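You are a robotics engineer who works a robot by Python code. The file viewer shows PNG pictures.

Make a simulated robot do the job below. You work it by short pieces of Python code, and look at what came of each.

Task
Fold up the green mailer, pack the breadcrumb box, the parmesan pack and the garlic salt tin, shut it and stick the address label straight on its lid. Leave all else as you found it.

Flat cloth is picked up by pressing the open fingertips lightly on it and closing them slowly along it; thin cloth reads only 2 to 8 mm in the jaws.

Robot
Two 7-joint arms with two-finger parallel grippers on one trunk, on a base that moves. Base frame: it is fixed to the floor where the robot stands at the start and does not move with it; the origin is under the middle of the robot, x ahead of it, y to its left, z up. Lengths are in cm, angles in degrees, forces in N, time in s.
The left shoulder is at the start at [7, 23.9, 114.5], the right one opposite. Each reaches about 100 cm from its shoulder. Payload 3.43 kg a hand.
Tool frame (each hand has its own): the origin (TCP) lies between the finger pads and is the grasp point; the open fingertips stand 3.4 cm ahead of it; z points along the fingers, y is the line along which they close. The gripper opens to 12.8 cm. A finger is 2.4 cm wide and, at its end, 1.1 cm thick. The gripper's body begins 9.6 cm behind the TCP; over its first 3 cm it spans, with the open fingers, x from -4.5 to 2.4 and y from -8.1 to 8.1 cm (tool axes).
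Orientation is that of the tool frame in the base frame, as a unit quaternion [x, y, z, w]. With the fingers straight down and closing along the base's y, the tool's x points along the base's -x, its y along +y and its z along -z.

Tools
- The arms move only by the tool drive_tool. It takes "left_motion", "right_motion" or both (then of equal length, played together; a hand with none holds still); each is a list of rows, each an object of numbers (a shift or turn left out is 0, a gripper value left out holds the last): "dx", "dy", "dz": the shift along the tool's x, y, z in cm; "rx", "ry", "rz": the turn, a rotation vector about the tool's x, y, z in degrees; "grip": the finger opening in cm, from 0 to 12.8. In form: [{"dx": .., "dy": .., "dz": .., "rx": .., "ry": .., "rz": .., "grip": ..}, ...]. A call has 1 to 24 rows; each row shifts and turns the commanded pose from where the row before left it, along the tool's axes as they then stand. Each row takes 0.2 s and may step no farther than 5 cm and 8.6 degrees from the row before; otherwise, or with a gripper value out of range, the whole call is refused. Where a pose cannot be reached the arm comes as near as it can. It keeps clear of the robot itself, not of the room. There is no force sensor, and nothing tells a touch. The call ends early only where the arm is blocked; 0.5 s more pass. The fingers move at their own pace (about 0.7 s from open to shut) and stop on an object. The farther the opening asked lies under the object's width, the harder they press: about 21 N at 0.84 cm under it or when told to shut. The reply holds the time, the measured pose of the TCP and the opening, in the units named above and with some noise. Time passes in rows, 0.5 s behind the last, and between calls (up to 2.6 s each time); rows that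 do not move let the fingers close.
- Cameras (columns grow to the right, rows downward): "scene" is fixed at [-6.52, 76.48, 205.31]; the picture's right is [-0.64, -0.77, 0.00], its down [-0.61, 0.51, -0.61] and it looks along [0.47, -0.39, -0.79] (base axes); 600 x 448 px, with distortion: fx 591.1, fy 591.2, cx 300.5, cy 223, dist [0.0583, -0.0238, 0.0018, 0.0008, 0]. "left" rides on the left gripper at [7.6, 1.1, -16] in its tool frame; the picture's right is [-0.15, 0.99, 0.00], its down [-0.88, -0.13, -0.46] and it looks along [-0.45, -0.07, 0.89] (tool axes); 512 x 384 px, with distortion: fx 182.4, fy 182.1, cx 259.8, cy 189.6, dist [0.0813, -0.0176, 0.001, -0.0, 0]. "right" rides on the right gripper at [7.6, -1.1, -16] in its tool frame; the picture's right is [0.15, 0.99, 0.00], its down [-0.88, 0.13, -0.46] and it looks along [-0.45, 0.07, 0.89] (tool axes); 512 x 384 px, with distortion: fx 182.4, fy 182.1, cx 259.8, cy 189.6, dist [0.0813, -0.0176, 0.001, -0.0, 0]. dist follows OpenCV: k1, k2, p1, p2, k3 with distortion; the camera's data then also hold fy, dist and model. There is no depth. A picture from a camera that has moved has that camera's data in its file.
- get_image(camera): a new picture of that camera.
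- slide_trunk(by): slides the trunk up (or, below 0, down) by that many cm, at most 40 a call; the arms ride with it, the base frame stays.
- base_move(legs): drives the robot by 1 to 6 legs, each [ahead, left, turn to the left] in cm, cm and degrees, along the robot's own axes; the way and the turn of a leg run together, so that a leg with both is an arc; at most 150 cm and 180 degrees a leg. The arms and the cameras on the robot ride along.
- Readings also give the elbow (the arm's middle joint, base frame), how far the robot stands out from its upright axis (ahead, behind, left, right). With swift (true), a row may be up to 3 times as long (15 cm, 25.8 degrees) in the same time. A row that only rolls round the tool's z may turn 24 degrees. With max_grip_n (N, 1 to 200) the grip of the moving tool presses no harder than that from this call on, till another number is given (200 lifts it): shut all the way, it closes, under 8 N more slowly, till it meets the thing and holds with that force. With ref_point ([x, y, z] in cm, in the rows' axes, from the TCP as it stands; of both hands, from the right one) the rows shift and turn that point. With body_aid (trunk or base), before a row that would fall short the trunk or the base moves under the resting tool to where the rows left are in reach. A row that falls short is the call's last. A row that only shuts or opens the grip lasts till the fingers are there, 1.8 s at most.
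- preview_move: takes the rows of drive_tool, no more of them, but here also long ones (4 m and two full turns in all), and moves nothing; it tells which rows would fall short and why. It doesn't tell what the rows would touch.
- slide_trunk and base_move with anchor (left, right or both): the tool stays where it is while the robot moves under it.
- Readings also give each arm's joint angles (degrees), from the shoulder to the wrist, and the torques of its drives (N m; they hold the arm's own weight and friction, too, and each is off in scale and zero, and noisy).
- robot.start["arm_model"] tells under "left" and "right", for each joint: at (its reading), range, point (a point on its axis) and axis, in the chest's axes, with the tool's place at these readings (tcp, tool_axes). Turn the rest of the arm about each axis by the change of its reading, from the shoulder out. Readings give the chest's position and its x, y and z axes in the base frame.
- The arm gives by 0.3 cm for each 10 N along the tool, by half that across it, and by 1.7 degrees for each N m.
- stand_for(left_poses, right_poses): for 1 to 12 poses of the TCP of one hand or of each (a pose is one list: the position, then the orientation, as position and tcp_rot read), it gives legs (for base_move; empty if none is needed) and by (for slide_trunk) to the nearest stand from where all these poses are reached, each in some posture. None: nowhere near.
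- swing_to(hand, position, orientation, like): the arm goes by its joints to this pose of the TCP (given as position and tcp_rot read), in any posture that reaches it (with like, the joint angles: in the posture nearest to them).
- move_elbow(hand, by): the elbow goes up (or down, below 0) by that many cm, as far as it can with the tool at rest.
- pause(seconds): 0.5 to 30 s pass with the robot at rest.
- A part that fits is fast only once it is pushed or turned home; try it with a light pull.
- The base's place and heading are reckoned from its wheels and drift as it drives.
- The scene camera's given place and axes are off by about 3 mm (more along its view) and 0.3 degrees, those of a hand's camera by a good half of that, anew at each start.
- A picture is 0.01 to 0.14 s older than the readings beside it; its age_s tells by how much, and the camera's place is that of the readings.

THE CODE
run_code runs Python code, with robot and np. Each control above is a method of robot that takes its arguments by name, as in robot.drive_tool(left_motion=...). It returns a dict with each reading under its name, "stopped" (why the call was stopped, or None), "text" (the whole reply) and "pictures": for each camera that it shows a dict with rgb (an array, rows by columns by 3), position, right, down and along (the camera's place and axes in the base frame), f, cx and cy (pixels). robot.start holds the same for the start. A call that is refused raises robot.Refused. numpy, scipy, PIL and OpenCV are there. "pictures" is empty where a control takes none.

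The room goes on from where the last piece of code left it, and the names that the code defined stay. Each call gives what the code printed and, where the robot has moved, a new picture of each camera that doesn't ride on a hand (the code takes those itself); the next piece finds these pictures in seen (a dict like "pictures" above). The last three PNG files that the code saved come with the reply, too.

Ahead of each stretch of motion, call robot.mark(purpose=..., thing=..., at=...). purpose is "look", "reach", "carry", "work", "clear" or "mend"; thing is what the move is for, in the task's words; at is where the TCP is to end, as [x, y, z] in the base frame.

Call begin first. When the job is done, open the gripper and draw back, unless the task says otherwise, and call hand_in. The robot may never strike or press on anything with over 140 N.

Request:
begin()

```text
The code runs in /workdir/runs/start0.
time_s: 0.0
left_position: [44.54, 34.47, 103.82]
left_tcp_rot: [0.0, 1.0, 0.0, 0.0]
left_grip_width: 12.78
left_joint angles: [80.4, 62.3, -53.0, 127.2, 104.3, -115.2, 66.6]
left_joint torques: [11.74, 2.75, 10.75, 0.09, 0.03, 0.03, 0.1]
left_elbow: [29.35, 60.42, 112.54]
right_position: [44.3, -1.36, 105.32]
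right_tcp_rot: [0.0, 1.0, -0.002, 0.0]
right_grip_width: 12.8
right_joint angles: [89.2, 14.6, -63.8, 118.4, -77.8, 113.1, -73.9]
right_joint torques: [25.17, 0.02, 7.99, -2.15, 0.17, -0.1, -0.47]
right_elbow: [49.24, -31.73, 115.45]
trunk travel left (down, up): [-62.5, 31.5]
robot x, y, heading: [-0.23, -0.15, 0.3]
stands out: [56.5, 29.9, 69.1, 39.4]
chest position: [0.36, 0.18, 114.51]
chest axes: [[1.0, 0.0, -0.0038], [0.0, 1.0, -0.0014], [0.0038, 0.0014, 1.0]]
at 0 s; pictures: scene
```

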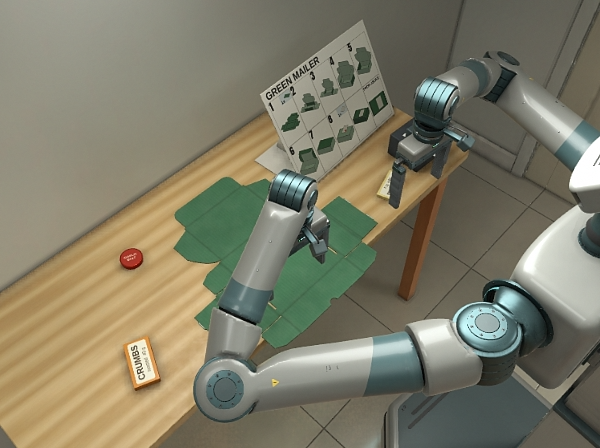

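```python
from PIL import Image
import cv2, json
print(robot.start.keys())
print(robot.start['text'])
print(json.dumps(robot.start['arm_model'], default=str)[:5000])
def save(p,name,s=2):
    im=Image.fromarray(p['rgb']); im=im.resize((int(im.width*s),int(im.height*s)),Image.LANCZOS); im.save(name)
P={}
for c in ['scene','left','right']:
    r=robot.get_image(camera=c); P[c]=r['pictures'][c]
    print(c,{k:v for k,v in P[c].items() if k!='rgb'})
    save(P[c],c+'.png',2.5)
```

```text
dict_keys(['stopped', 'text', 'time_s', 'left_position', 'left_tcp_rot', 'left_grip_width', 'left_joint angles', 'left_joint torques', 'left_elbow', 'right_position', 'right_tcp_rot', 'right_grip_width', 'right_joint angles', 'right_joint torques', 'right_elbow', 'trunk travel left (down, up)', 'robot x, y, heading', 'stands out', 'chest position', 'chest axes', 'pictures', 'arm_model'])
time_s: 0.0
left_position: [44.54, 34.47, 103.82]
left_tcp_rot: [0.0, 1.0, 0.0, 0.0]
left_grip_width: 12.78
left_joint angles: [80.4, 62.3, -53.0, 127.2, 104.3, -115.2, 66.6]
left_joint torques: [11.74, 2.75, 10.75, 0.09, 0.03, 0.03, 0.1]
left_elbow: [29.35, 60.42, 112.54]
right_position: [44.3, -1.36, 105.32]
right_tcp_rot: [0.0, 1.0, -0.002, 0.0]
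right_grip_width: 12.8
right_joint angles: [89.2, 14.6, -63.8, 118.4, -77.8, 113.1, -73.9]
right_joint torques: [25.17, 0.02, 7.99, -2.15, 0.17, -0.1, -0.47]
right_elbow: [49.24, -31.73, 115.45]
trunk travel left (down, up): [-62.5, 31.5]
robot x, y, heading: [-0.23, -0.15, 0.3]
stands out: [56.5, 29.9, 69.1, 39.4]
chest position: [0.36, 0.18, 114.51]
chest axes: [[1.0, 0.0, -0.0038], [0.0, 1.0, -0.0014], [0.0038, 0.0014, 1.0]]
{"left": {"at": [80.36, 62.34, -52.95, 127.25, 104.29, -115.16, 66.62], "range": [[-66.0, 170.0], [-23.0, 147.0], [-147.0, 147.0], [2.0, 144.0], [-164.0, 164.0], [-115.0, 115.0], [-172.0, 172.0]], "point": [[6.57, 16.17, 0.08], [6.57, 23.78, 0.09], [12.45, 35.17, -0.87], [28.79, 60.52, -1.55], [35.39, 53.13, 3.79], [43.55, 34.09, 13.53], [43.58, 34.1, 8.03]], "axis": [[0.0, -1.0, -0.0014], [0.1638, -0.0014, 0.9865], [-0.458, -0.8858, 0.0748], [0.3957, -0.2785, -0.8751], [-0.3564, 0.8317, -0.4258], [-0.9179, -0.3968, -0.0067], [-0.0065, -0.002, 1.0]], "slides": [false, false, false, false, false, false, false], "tcp": [43.7, 34.14, -10.07], "tool_axes": [[-1.0, 0.0001, -0.0065], [0.0001, 1.0, 0.002], [0.0065, 0.002, -1.0]]}, "right": {"at": [89.23, 14.56, -63.8, 118.39, -77.8, 113.1, -73.87], "range": [[-66.0, 170.0], [-23.0, 147.0], [-147.0, 147.0], [2.0, 144.0], [-164.0, 164.0], [-115.0, 115.0], [-172.0, 172.0]], "point": [[6.57, -16.49, 0.04], [6.57, -24.11, 0.03], [19.01, -27.34, -0.1], [48.78, -32.04, 1.05], [49.14, -21.91, 5.93], [43.23, -1.7, 14.91], [43.27, -1.69, 9.41]], "axis": [[0.0, -1.0, -0.0014], [-0.0097, 0.0014, -1.0], [0.9678, -0.2514, -0.0097], [-0.1023, -0.4287, 0.8977], [-0.258, 0.8829, 0.3922], [-0.9606, -0.2777, -0.0067], [0.0065, 0.0017, -1.0]], "slides": [false, false, false, false, false, false, false], "tcp": [43.38, -1.66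, -8.69], "tool_axes": [[-1.0, 0.0001, -0.0065], [0.0001, 1.0, 0.0017], [0.0065, 0.0017, -1.0]]}}
scene {'position': array([ -6.52,  76.48, 205.31]), 'right': array([-0.644, -0.765,  0.   ]), 'down': array([-0.6064,  0.5105, -0.6097]), 'along': array([ 0.4664, -0.3927, -0.7926]), 'f': 591.1, 'cx': 300.5, 'cy': 223.0, 'fy': 591.2, 'dist': array([ 0.0583, -0.0238,  0.0018,  0.0008,  0.    ]), 'model': 'radial', 'age_s': 0.034}
left {'position': array([ 36.95,  35.42, 120.06]), 'right': array([ 1.470e-01,  9.891e-01, -8.000e-04]), 'down': array([ 0.8808, -0.1305,  0.4551]), 'along': array([ 0.4501, -0.0675, -0.8904]), 'f': 182.4, 'cx': 259.8, 'cy': 189.6, 'fy': 182.1, 'dist': array([ 0.0813, -0.0176,  0.001 , -0.    ,  0.    ]), 'model': 'radial', 'age_s': 0.035}
right {'position': array([ 36.57,  -2.54, 121.36]), 'right': array([-0.1457,  0.9893, -0.0019]), 'down': array([0.8809, 0.1306, 0.4548]), 'along': array([ 0.4502,  0.0645, -0.8906]), 'f': 182.4, 'cx': 259.8, 'cy': 189.6, 'fy': 182.1, 'dist': array([ 0.0813, -0.0176,  0.001 , -0.    ,  0.    ]), 'model': 'radial', 'age_s': 0.031}
at 0 s; pictures: scene.png, left.png, right.png
```

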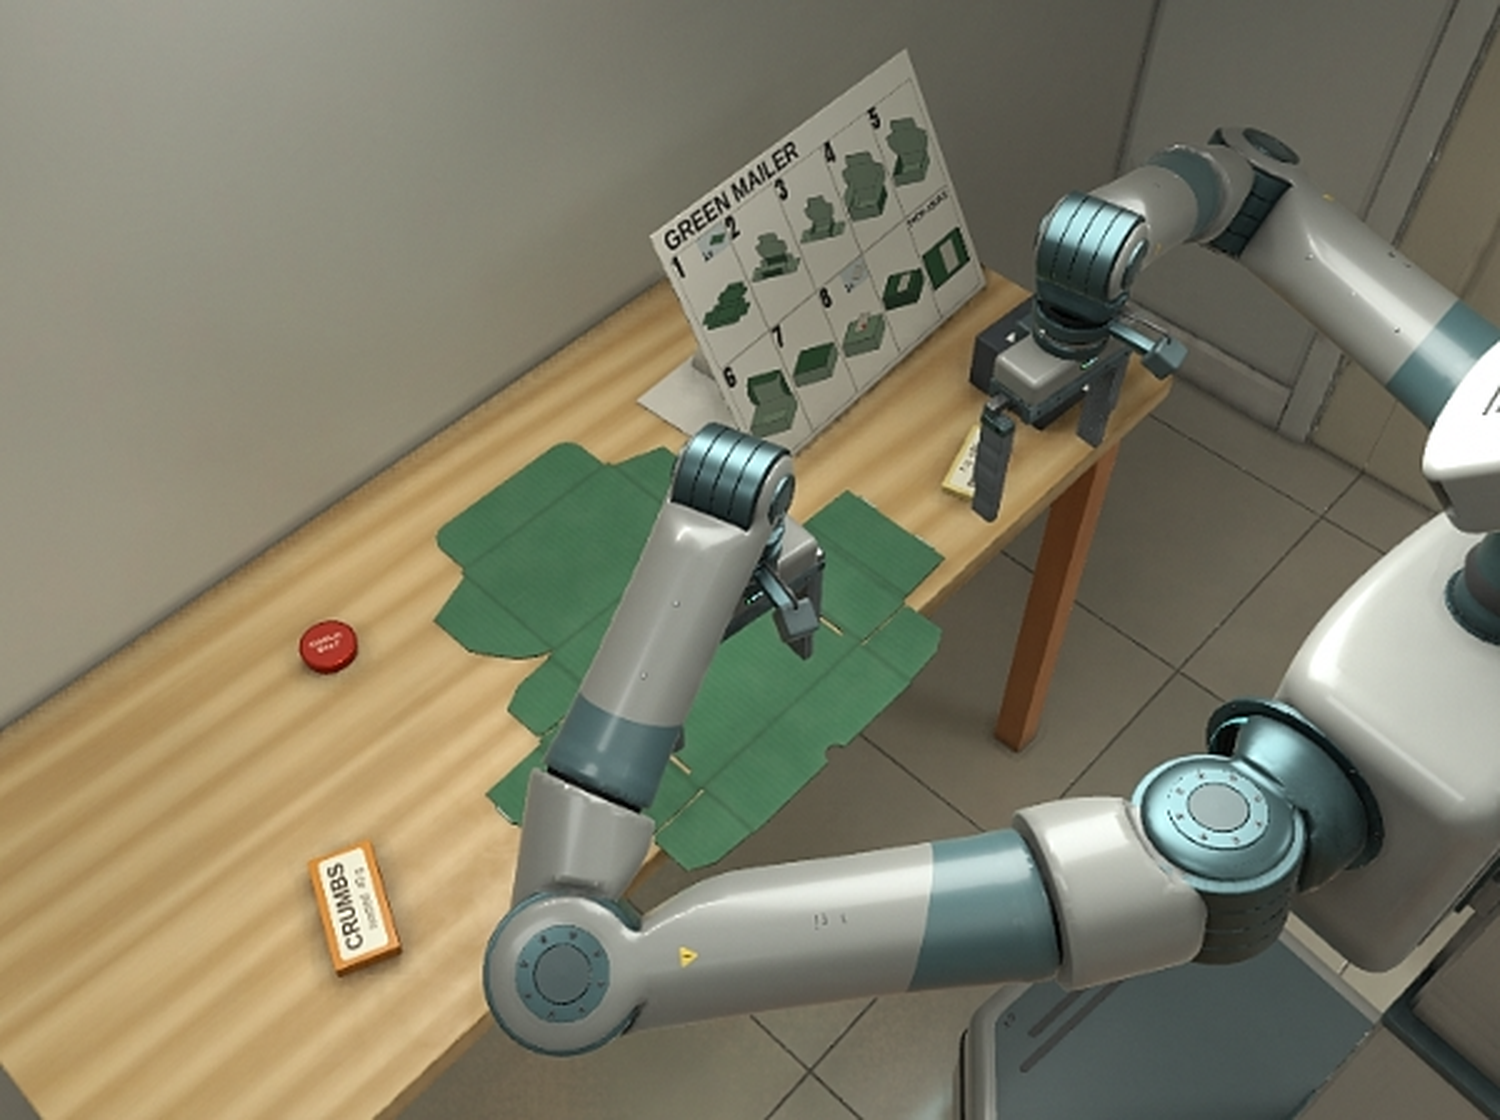

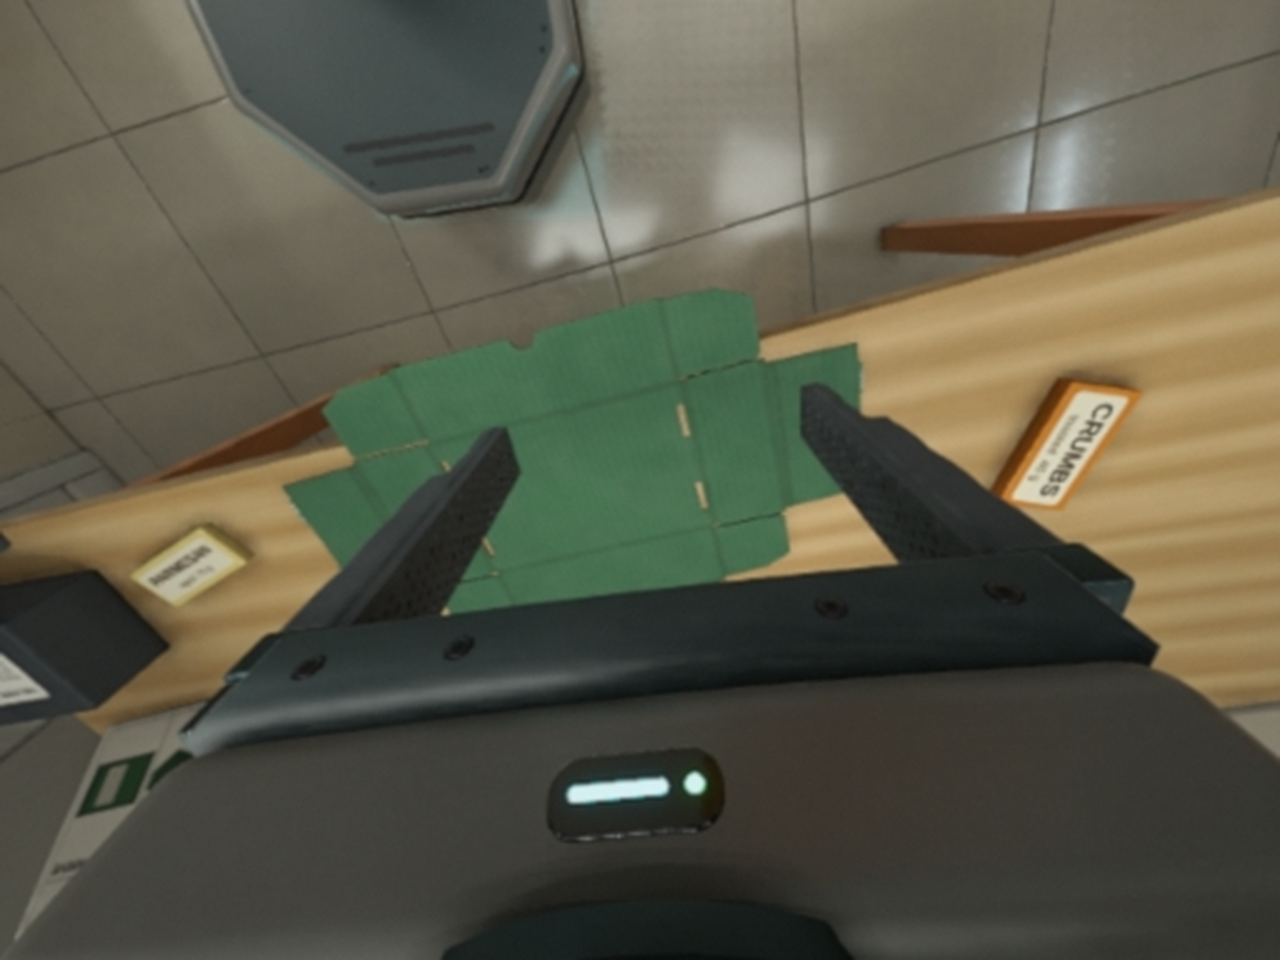

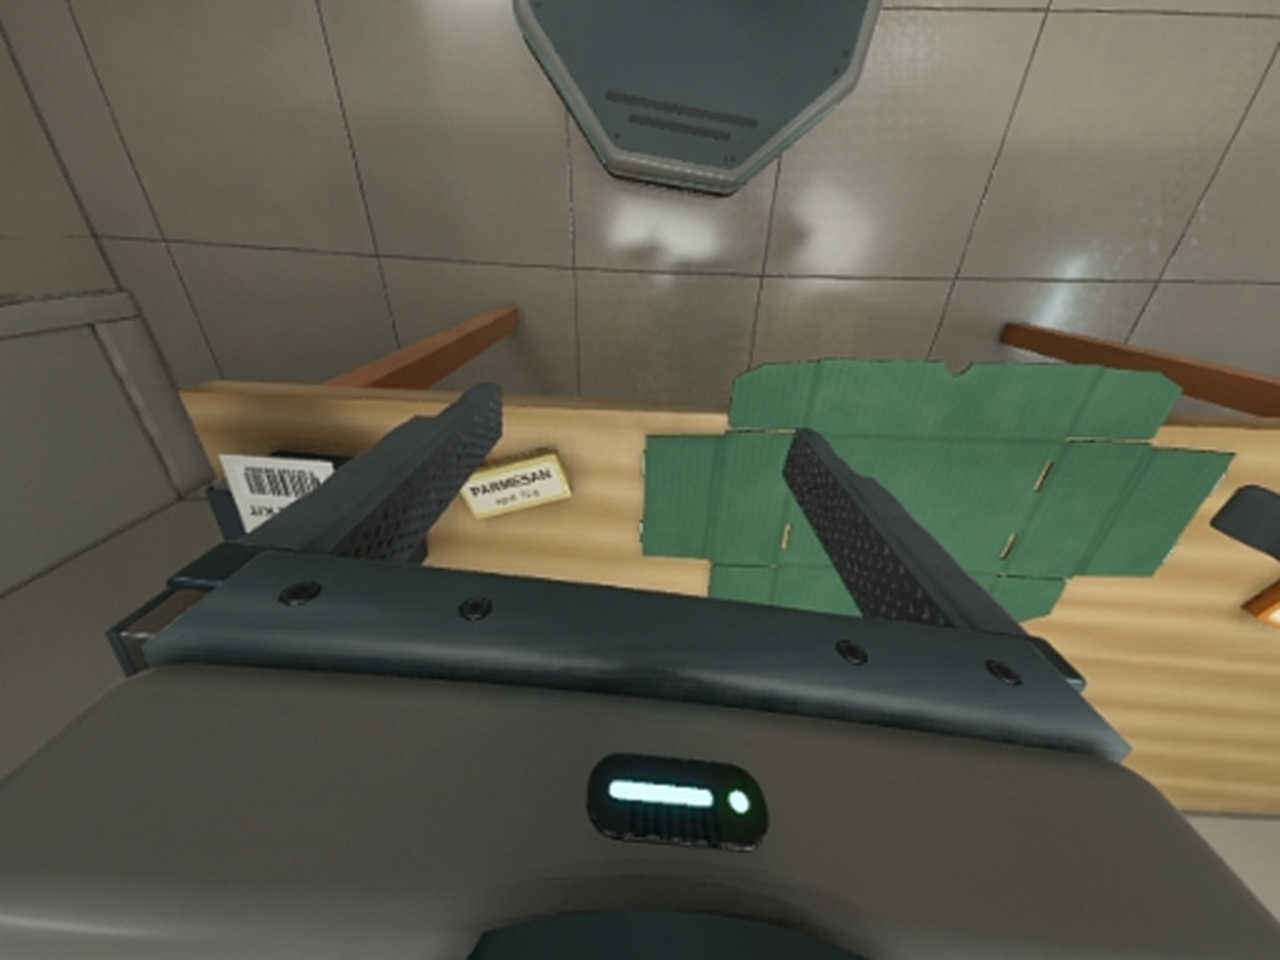

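```python
def avg(c,n=8):
    ps=[robot.get_image(camera=c)['pictures'][c] for i in range(n)]
    p=dict(ps[-1]); p['rgb']=np.mean([q['rgb'].astype(float) for q in ps],0).round().astype(np.uint8)
    for k in ['position','right','down','along']:
        p[k]=np.mean([q[k] for q in ps],0)
    return p
A0={c:avg(c) for c in ['scene','left','right']}
src=np.float32([[651,234],[906,48],[986,286],[762,478]])/2.5
dst=np.float32([[0,0],[1500,0],[1500,1000],[0,1000]])
H=cv2.getPerspectiveTransform(src,dst)
w=cv2.warpPerspective(A0['scene']['rgb'],H,(1500,1000),flags=cv2.INTER_CUBIC)
Image.fromarray(w).save('card.png')
im=Image.fromarray(A0['scene']['rgb']).crop((250,10,410,200)).resize((1280,1520),Image.BICUBIC); im.save('card2.png')
print(robot.get_image(camera='scene')['text'])
```

```text
taken
at 0 s; pictures: card.png, card2.png
```

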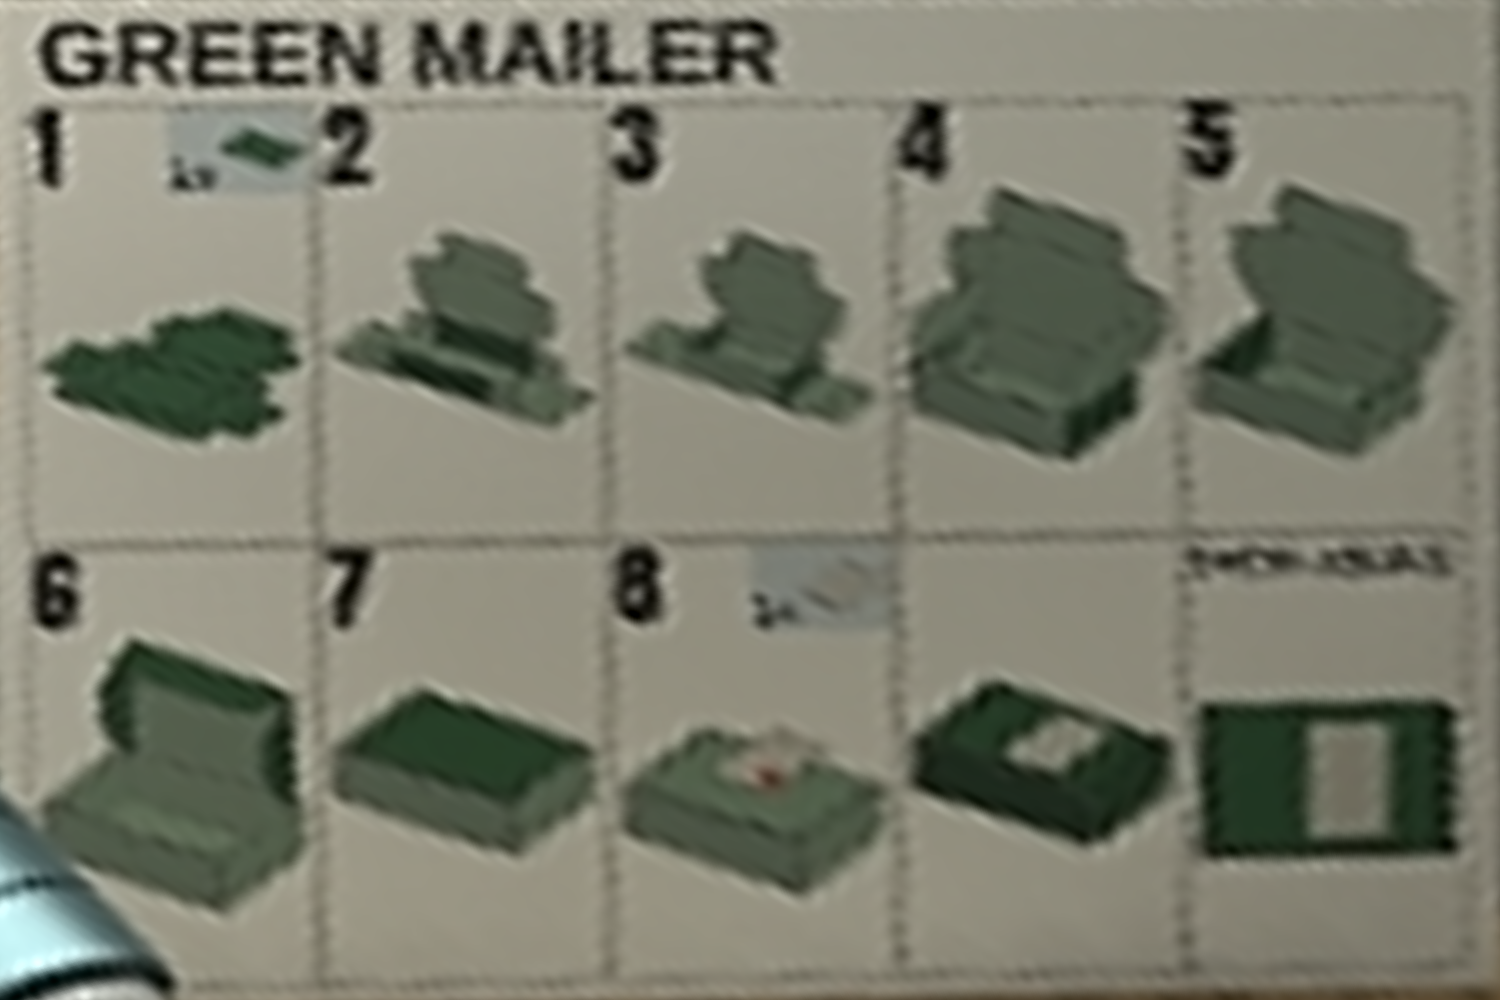

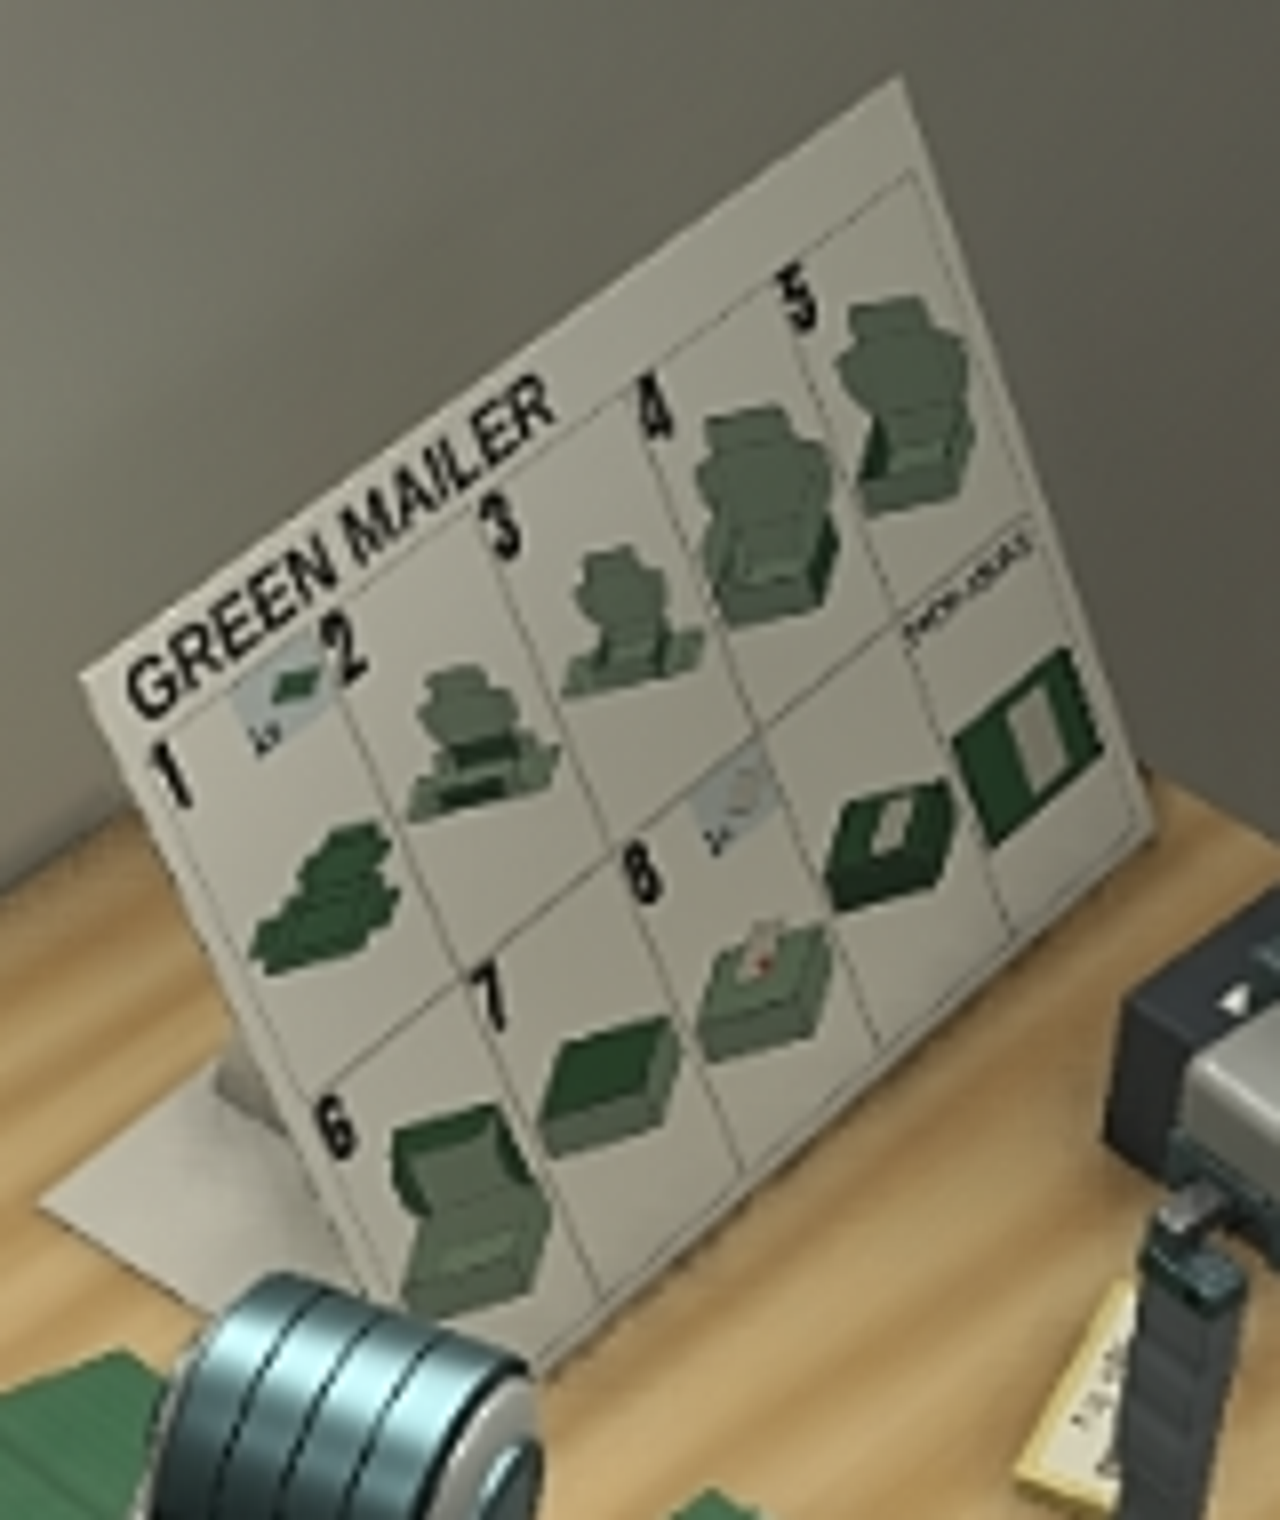

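```python
from scipy.spatial.transform import Rotation as Rot
from scipy.optimize import least_squares
np.set_printoptions(precision=2,suppress=True,linewidth=160)
def camR(p):
    M=np.array([p['right'],p['down'],p['along']],float)
    u,s,vt=np.linalg.svd(M); return u@vt
def K(p): return np.array([[p['f'],0,p['cx']],[0,p.get('fy',p['f']),p['cy']],[0,0,1.]])
def proj(p,X):
    X=np.asarray(X,float); sh=X.shape[:-1]
    c=(X.reshape(-1,3)-p['position'])@camR(p).T
    z=np.maximum(c[:,2],1e-3)
    x=c[:,0]/z;y=c[:,1]/z;r2=x*x+y*y
    k1,k2,p1,p2,k3=p['dist']
    r2c=np.minimum(r2,4.0)
    f=1+k1*r2c+k2*r2c**2
    xd=x*f+2*p1*x*y+p2*(r2+2*x*x); yd=y*f+p1*(r2+2*y*y)+2*p2*x*y
    return np.stack([p['f']*xd+p['cx'],p.get('fy',p['f'])*yd+p['cy']],-1).reshape(*sh,2)
def ray(p,uv):
    n=cv2.undistortPointsIter(np.array([[uv]],float),K(p),np.array(p['dist']),None,None,(3,100,1e-9))[0,0]
    d=camR(p).T@np.array([n[0],n[1],1]); return d/np.linalg.norm(d)
def onz(p,uv,z):
    d=ray(p,uv); return p['position']+d*(z-p['position'][2])/d[2]
def tri(obs):
    A=np.zeros((3,3));b=np.zeros(3)
    for p,uv in obs:
        d=ray(p,uv);M=np.eye(3)-np.outer(d,d);A+=M;b+=M@p['position']
    X=np.linalg.solve(A,b)
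    return X,[np.round(proj(p,X)-uv,1) for p,uv in obs]
def U(u,v,s=2.5): return np.array([(u+.5)/s-.5,(v+.5)/s-.5])
S,L,R_=A0['scene'],A0['left'],A0['right']
for n,o in {
 'inner R front':[(S,U(944,557)),(L,U(285,487)),(R_,U(645,435))],
 'inner R back':[(S,U(848,490)),(R_,U(643,555))],
 'inner L front':[(L,U(857,343)),(R_,U(1234,453))],
 'inner L back':[(S,U(486,796)),(R_,U(1151,575))],
 'notch':[(S,U(830,747)),(L,U(521,349)),(R_,U(956,375))],
 'ear L':[(S,U(688,870)),(L,U(750,296)),(R_,U(1181,387))],
 'ear R':[(S,U(941,630)),(L,U(323,409)),(R_,U(734,378))],
}.items(): print(n,*tri(o))
def ortho(p,z,x0,x1,y0,y1,s=20,grid=5):
    # image up = +x, image right = -y
    xs=np.arange(x1,x0,-1/s); ys=np.arange(y1,y0,-1/s)
    Y,X=np.meshgrid(ys,xs)
    uv=proj(p,np.stack([X,Y,np.full_like(X,z)],-1)).astype(np.float32)
    im=cv2.remap(p['rgb'],uv[...,0],uv[...,1],cv2.INTER_CUBIC).copy()
    if grid:
        for x in np.arange(np.ceil(x0/grid)*grid,x1,grid):
            r=int(round((x1-x)*s)); cv2.line(im,(0,r),(12,r),(255,255,0),1); cv2.putText(im,'%g'%x,(14,r+4),0,0.45,(255,255,0),1)
            for y in np.arange(np.ceil(y0/grid)*grid,y1,grid):
                c=int(round((y1-y)*s)); cv2.drawMarker(im,(c,r),(255,0,0),cv2.MARKER_CROSS,5,1)
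        for y in np.arange(np.ceil(y0/grid)*grid,y1,grid):
            c=int(round((y1-y)*s)); cv2.putText(im,'%g'%y,(c-8,14),0,0.45,(255,255,0),1)
    return im
```

```text
inner R front [52.82 -0.62 81.73] [array([2. , 0.5]), array([1.4, 0.6]), array([0.4, 1.2])]
inner R back [66.73  0.99 81.33] [array([0.2, 0.5]), array([-0.1,  0.5])]
inner L front [46.86 50.73 81.86] [array([-0. , -0.1]), array([-0.1,  0.1])]
inner L back [60.57 52.41 81.8 ] [array([0.4, 0.6]), array([-0.1,  0.6])]
notch [43.34 24.24 82.44] [array([1.7, 0.1]), array([1.6, 0.6]), array([0. , 0.7])]
ear L [42.15 42.56 82.01] [array([1.7, 1. ]), array([0.8, 0.9]), array([-0.2,  1.1])]
ear R [46.22  6.31 81.99] [array([2.2, 0.5]), array([1.7, 1.2]), array([0.6, 0.9])]
at 0 s; pictures: none, as the robot has not moved
```

```python
for n,p in [('oS',S),('oL',L),('oR',R_)]:
    Image.fromarray(ortho(p,81.8,38,100,-8,60,s=20)).save(n+'.png')
```

```text
at 0 s; pictures: oS.png, oL.png, oR.png
```

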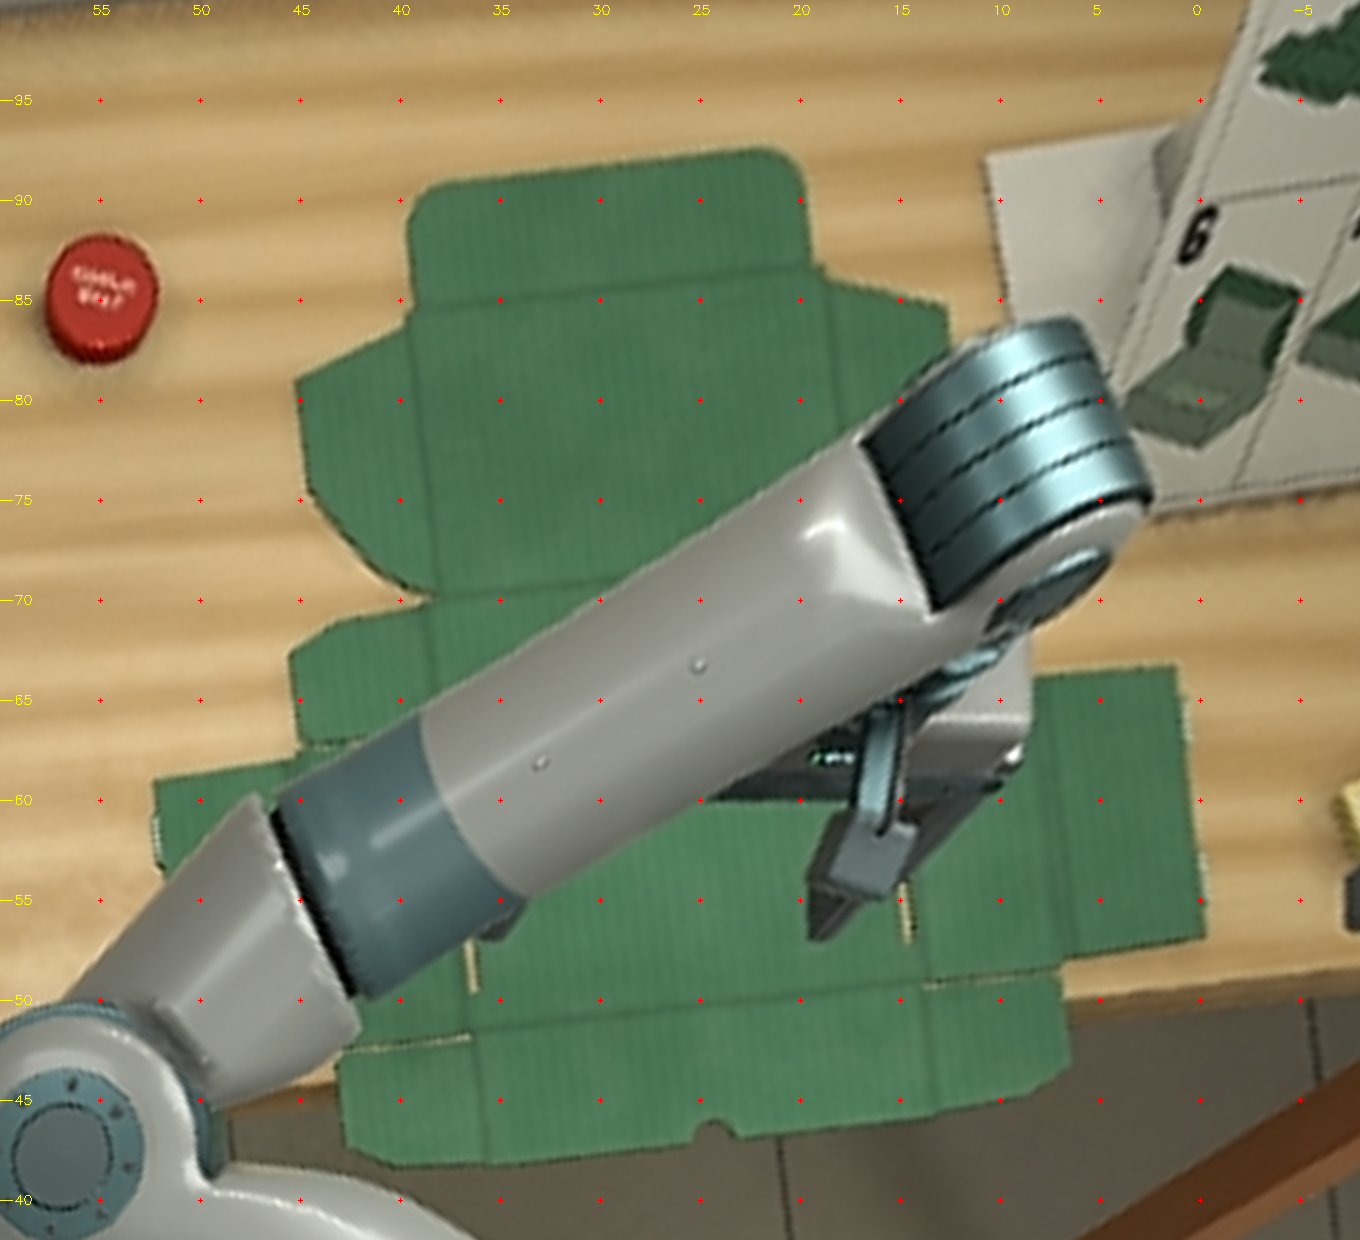

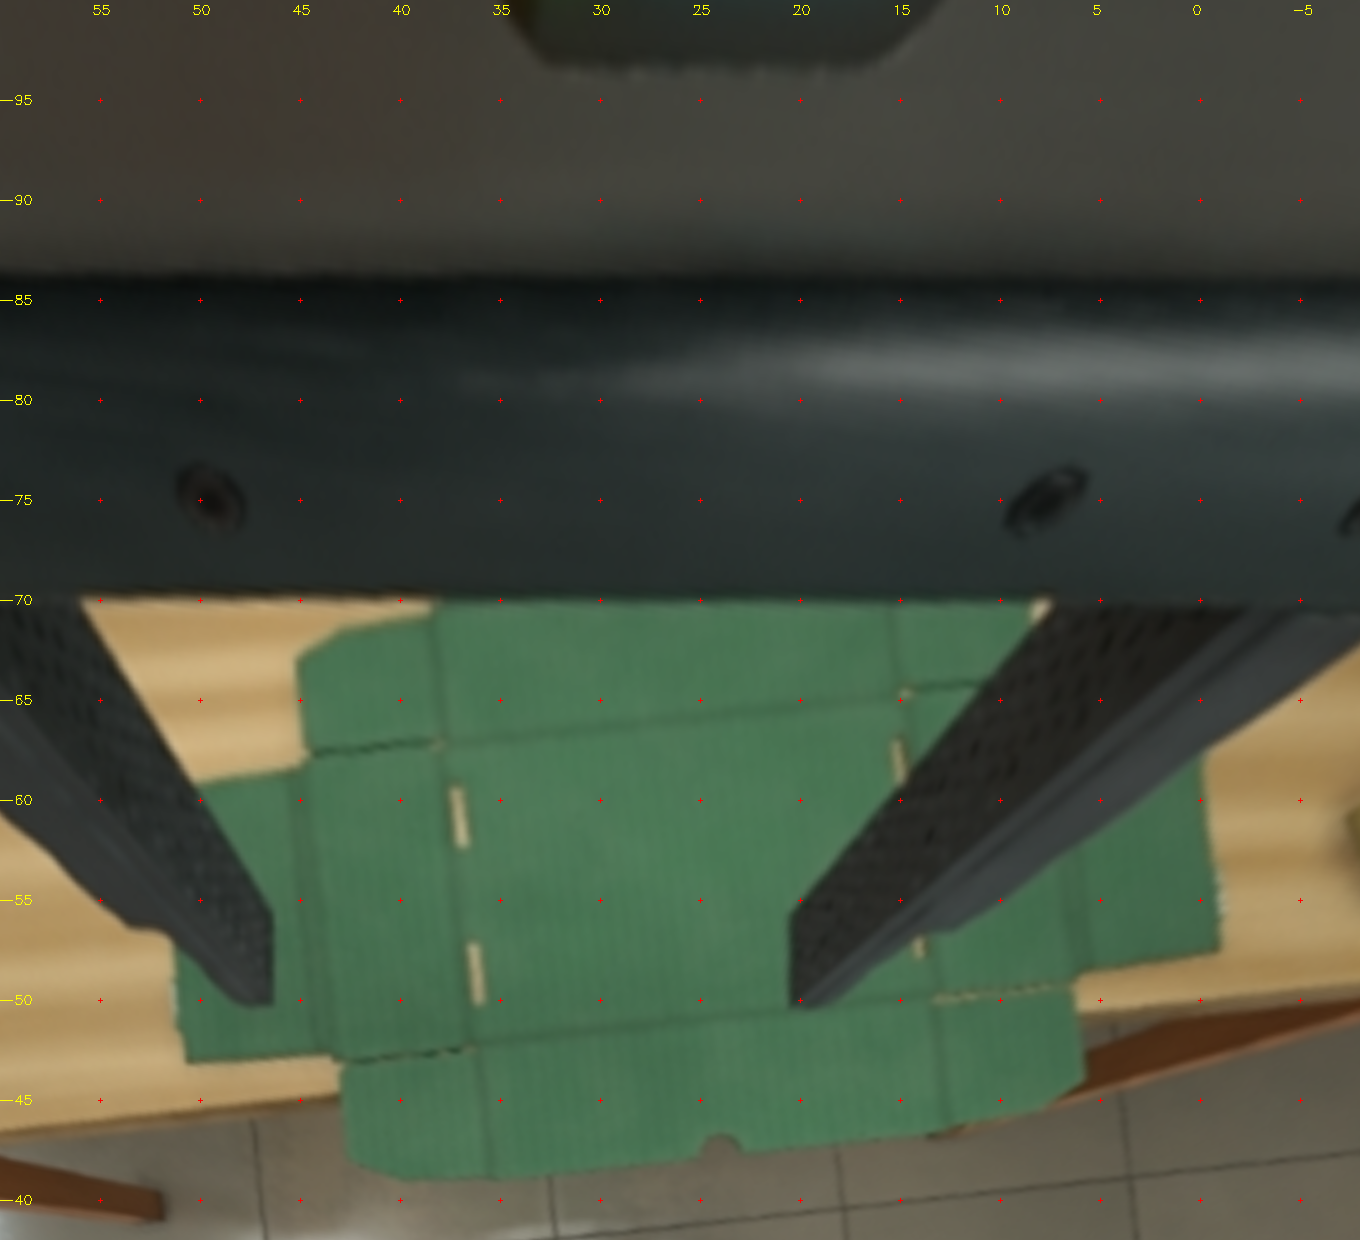

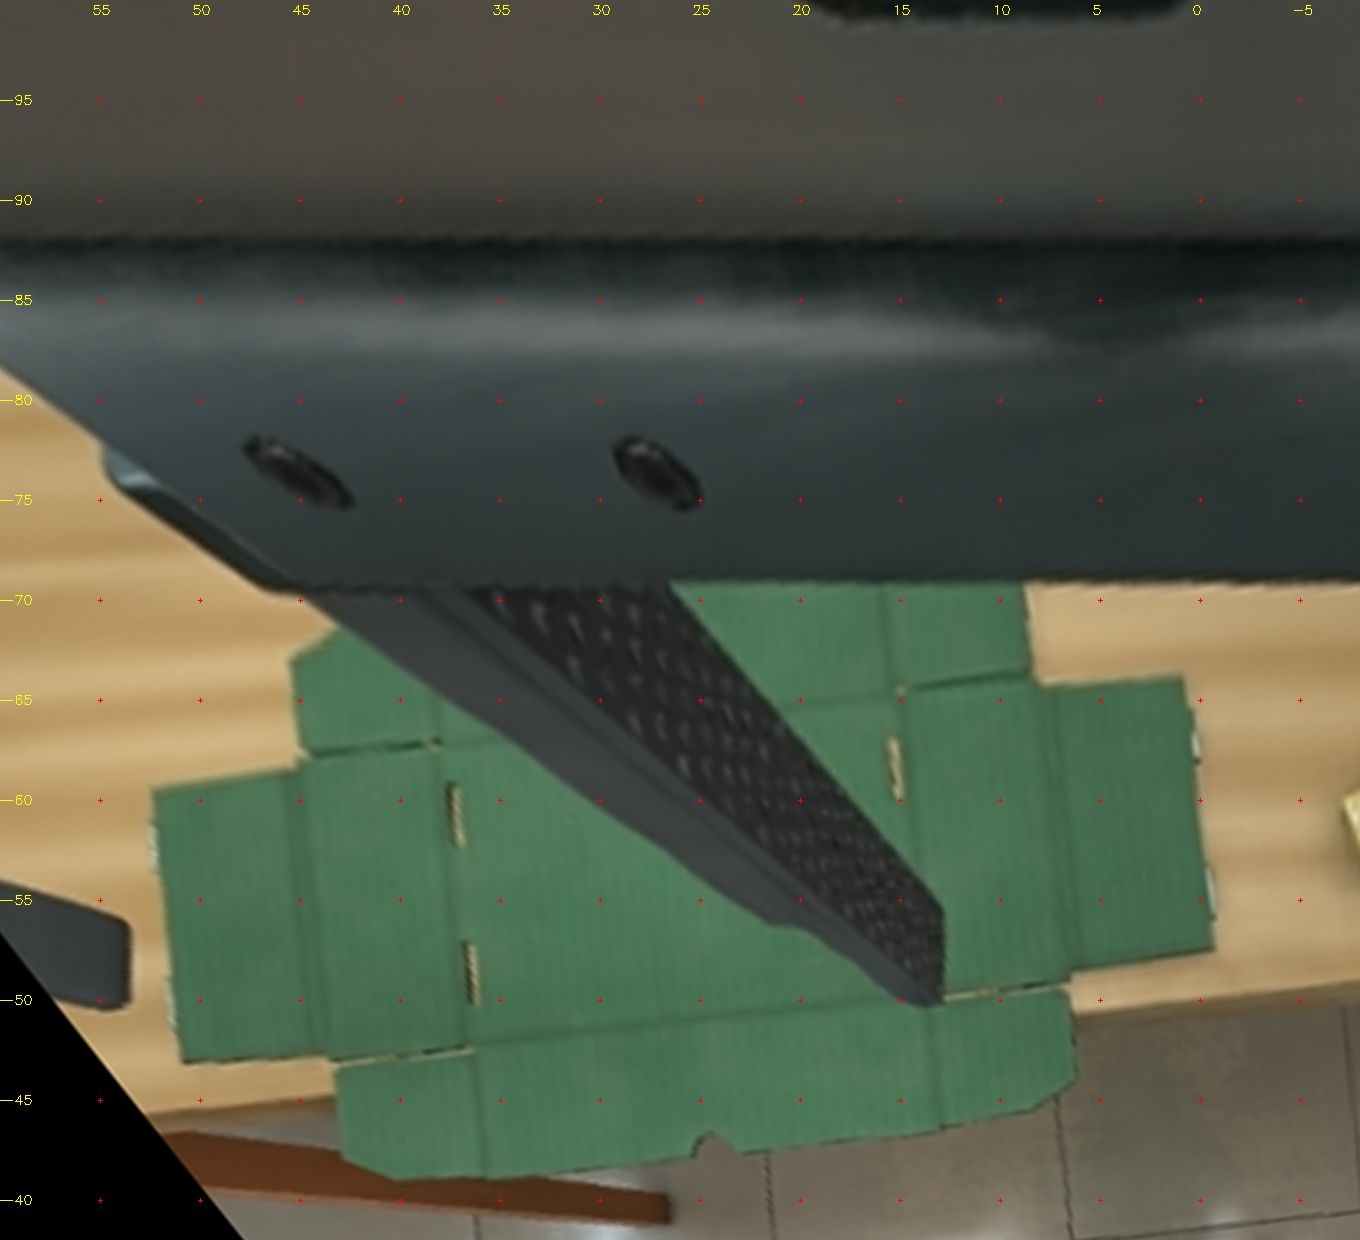

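```python
def crop(p,u0,v0,u1,v1,s,name=None,grid=10,gain=1.0):
    im=cv2.resize(p['rgb'][v0:v1,u0:u1],None,fx=s,fy=s,interpolation=cv2.INTER_CUBIC)
    im=np.clip(im.astype(float)*gain,0,255).astype(np.uint8)
    if grid:
        for u in range(int(np.ceil(u0/grid)*grid),u1,grid):
            c=int((u-u0+.5)*s); cv2.line(im,(c,0),(c,8),(255,255,0),1); cv2.putText(im,str(u),(c-12,20),0,0.4,(255,255,0),1)
            for v in range(int(np.ceil(v0/grid)*grid),v1,grid):
                r=int((v-v0+.5)*s); cv2.circle(im,(c,r),1,(255,0,0),-1)
        for v in range(int(np.ceil(v0/grid)*grid),v1,grid):
            r=int((v-v0+.5)*s); cv2.line(im,(0,r),(8,r),(255,255,0),1); cv2.putText(im,str(v),(10,r+4),0,0.4,(255,255,0),1)
    if name: Image.fromarray(im).save(name)
    return im
A0={c:avg(c,24) for c in ['scene','left','right']}
S,L,R_=A0['scene'],A0['left'],A0['right']
crop(S,165,168,385,355,7,'cS.png',gain=1.2);crop(L,105,108,352,252,6,'cL.png',gain=1.2);crop(R_,248,135,500,255,6,'cR.png',gain=1.2);
```

```text
at 0 s; pictures: cS.png, cL.png, cR.png
```

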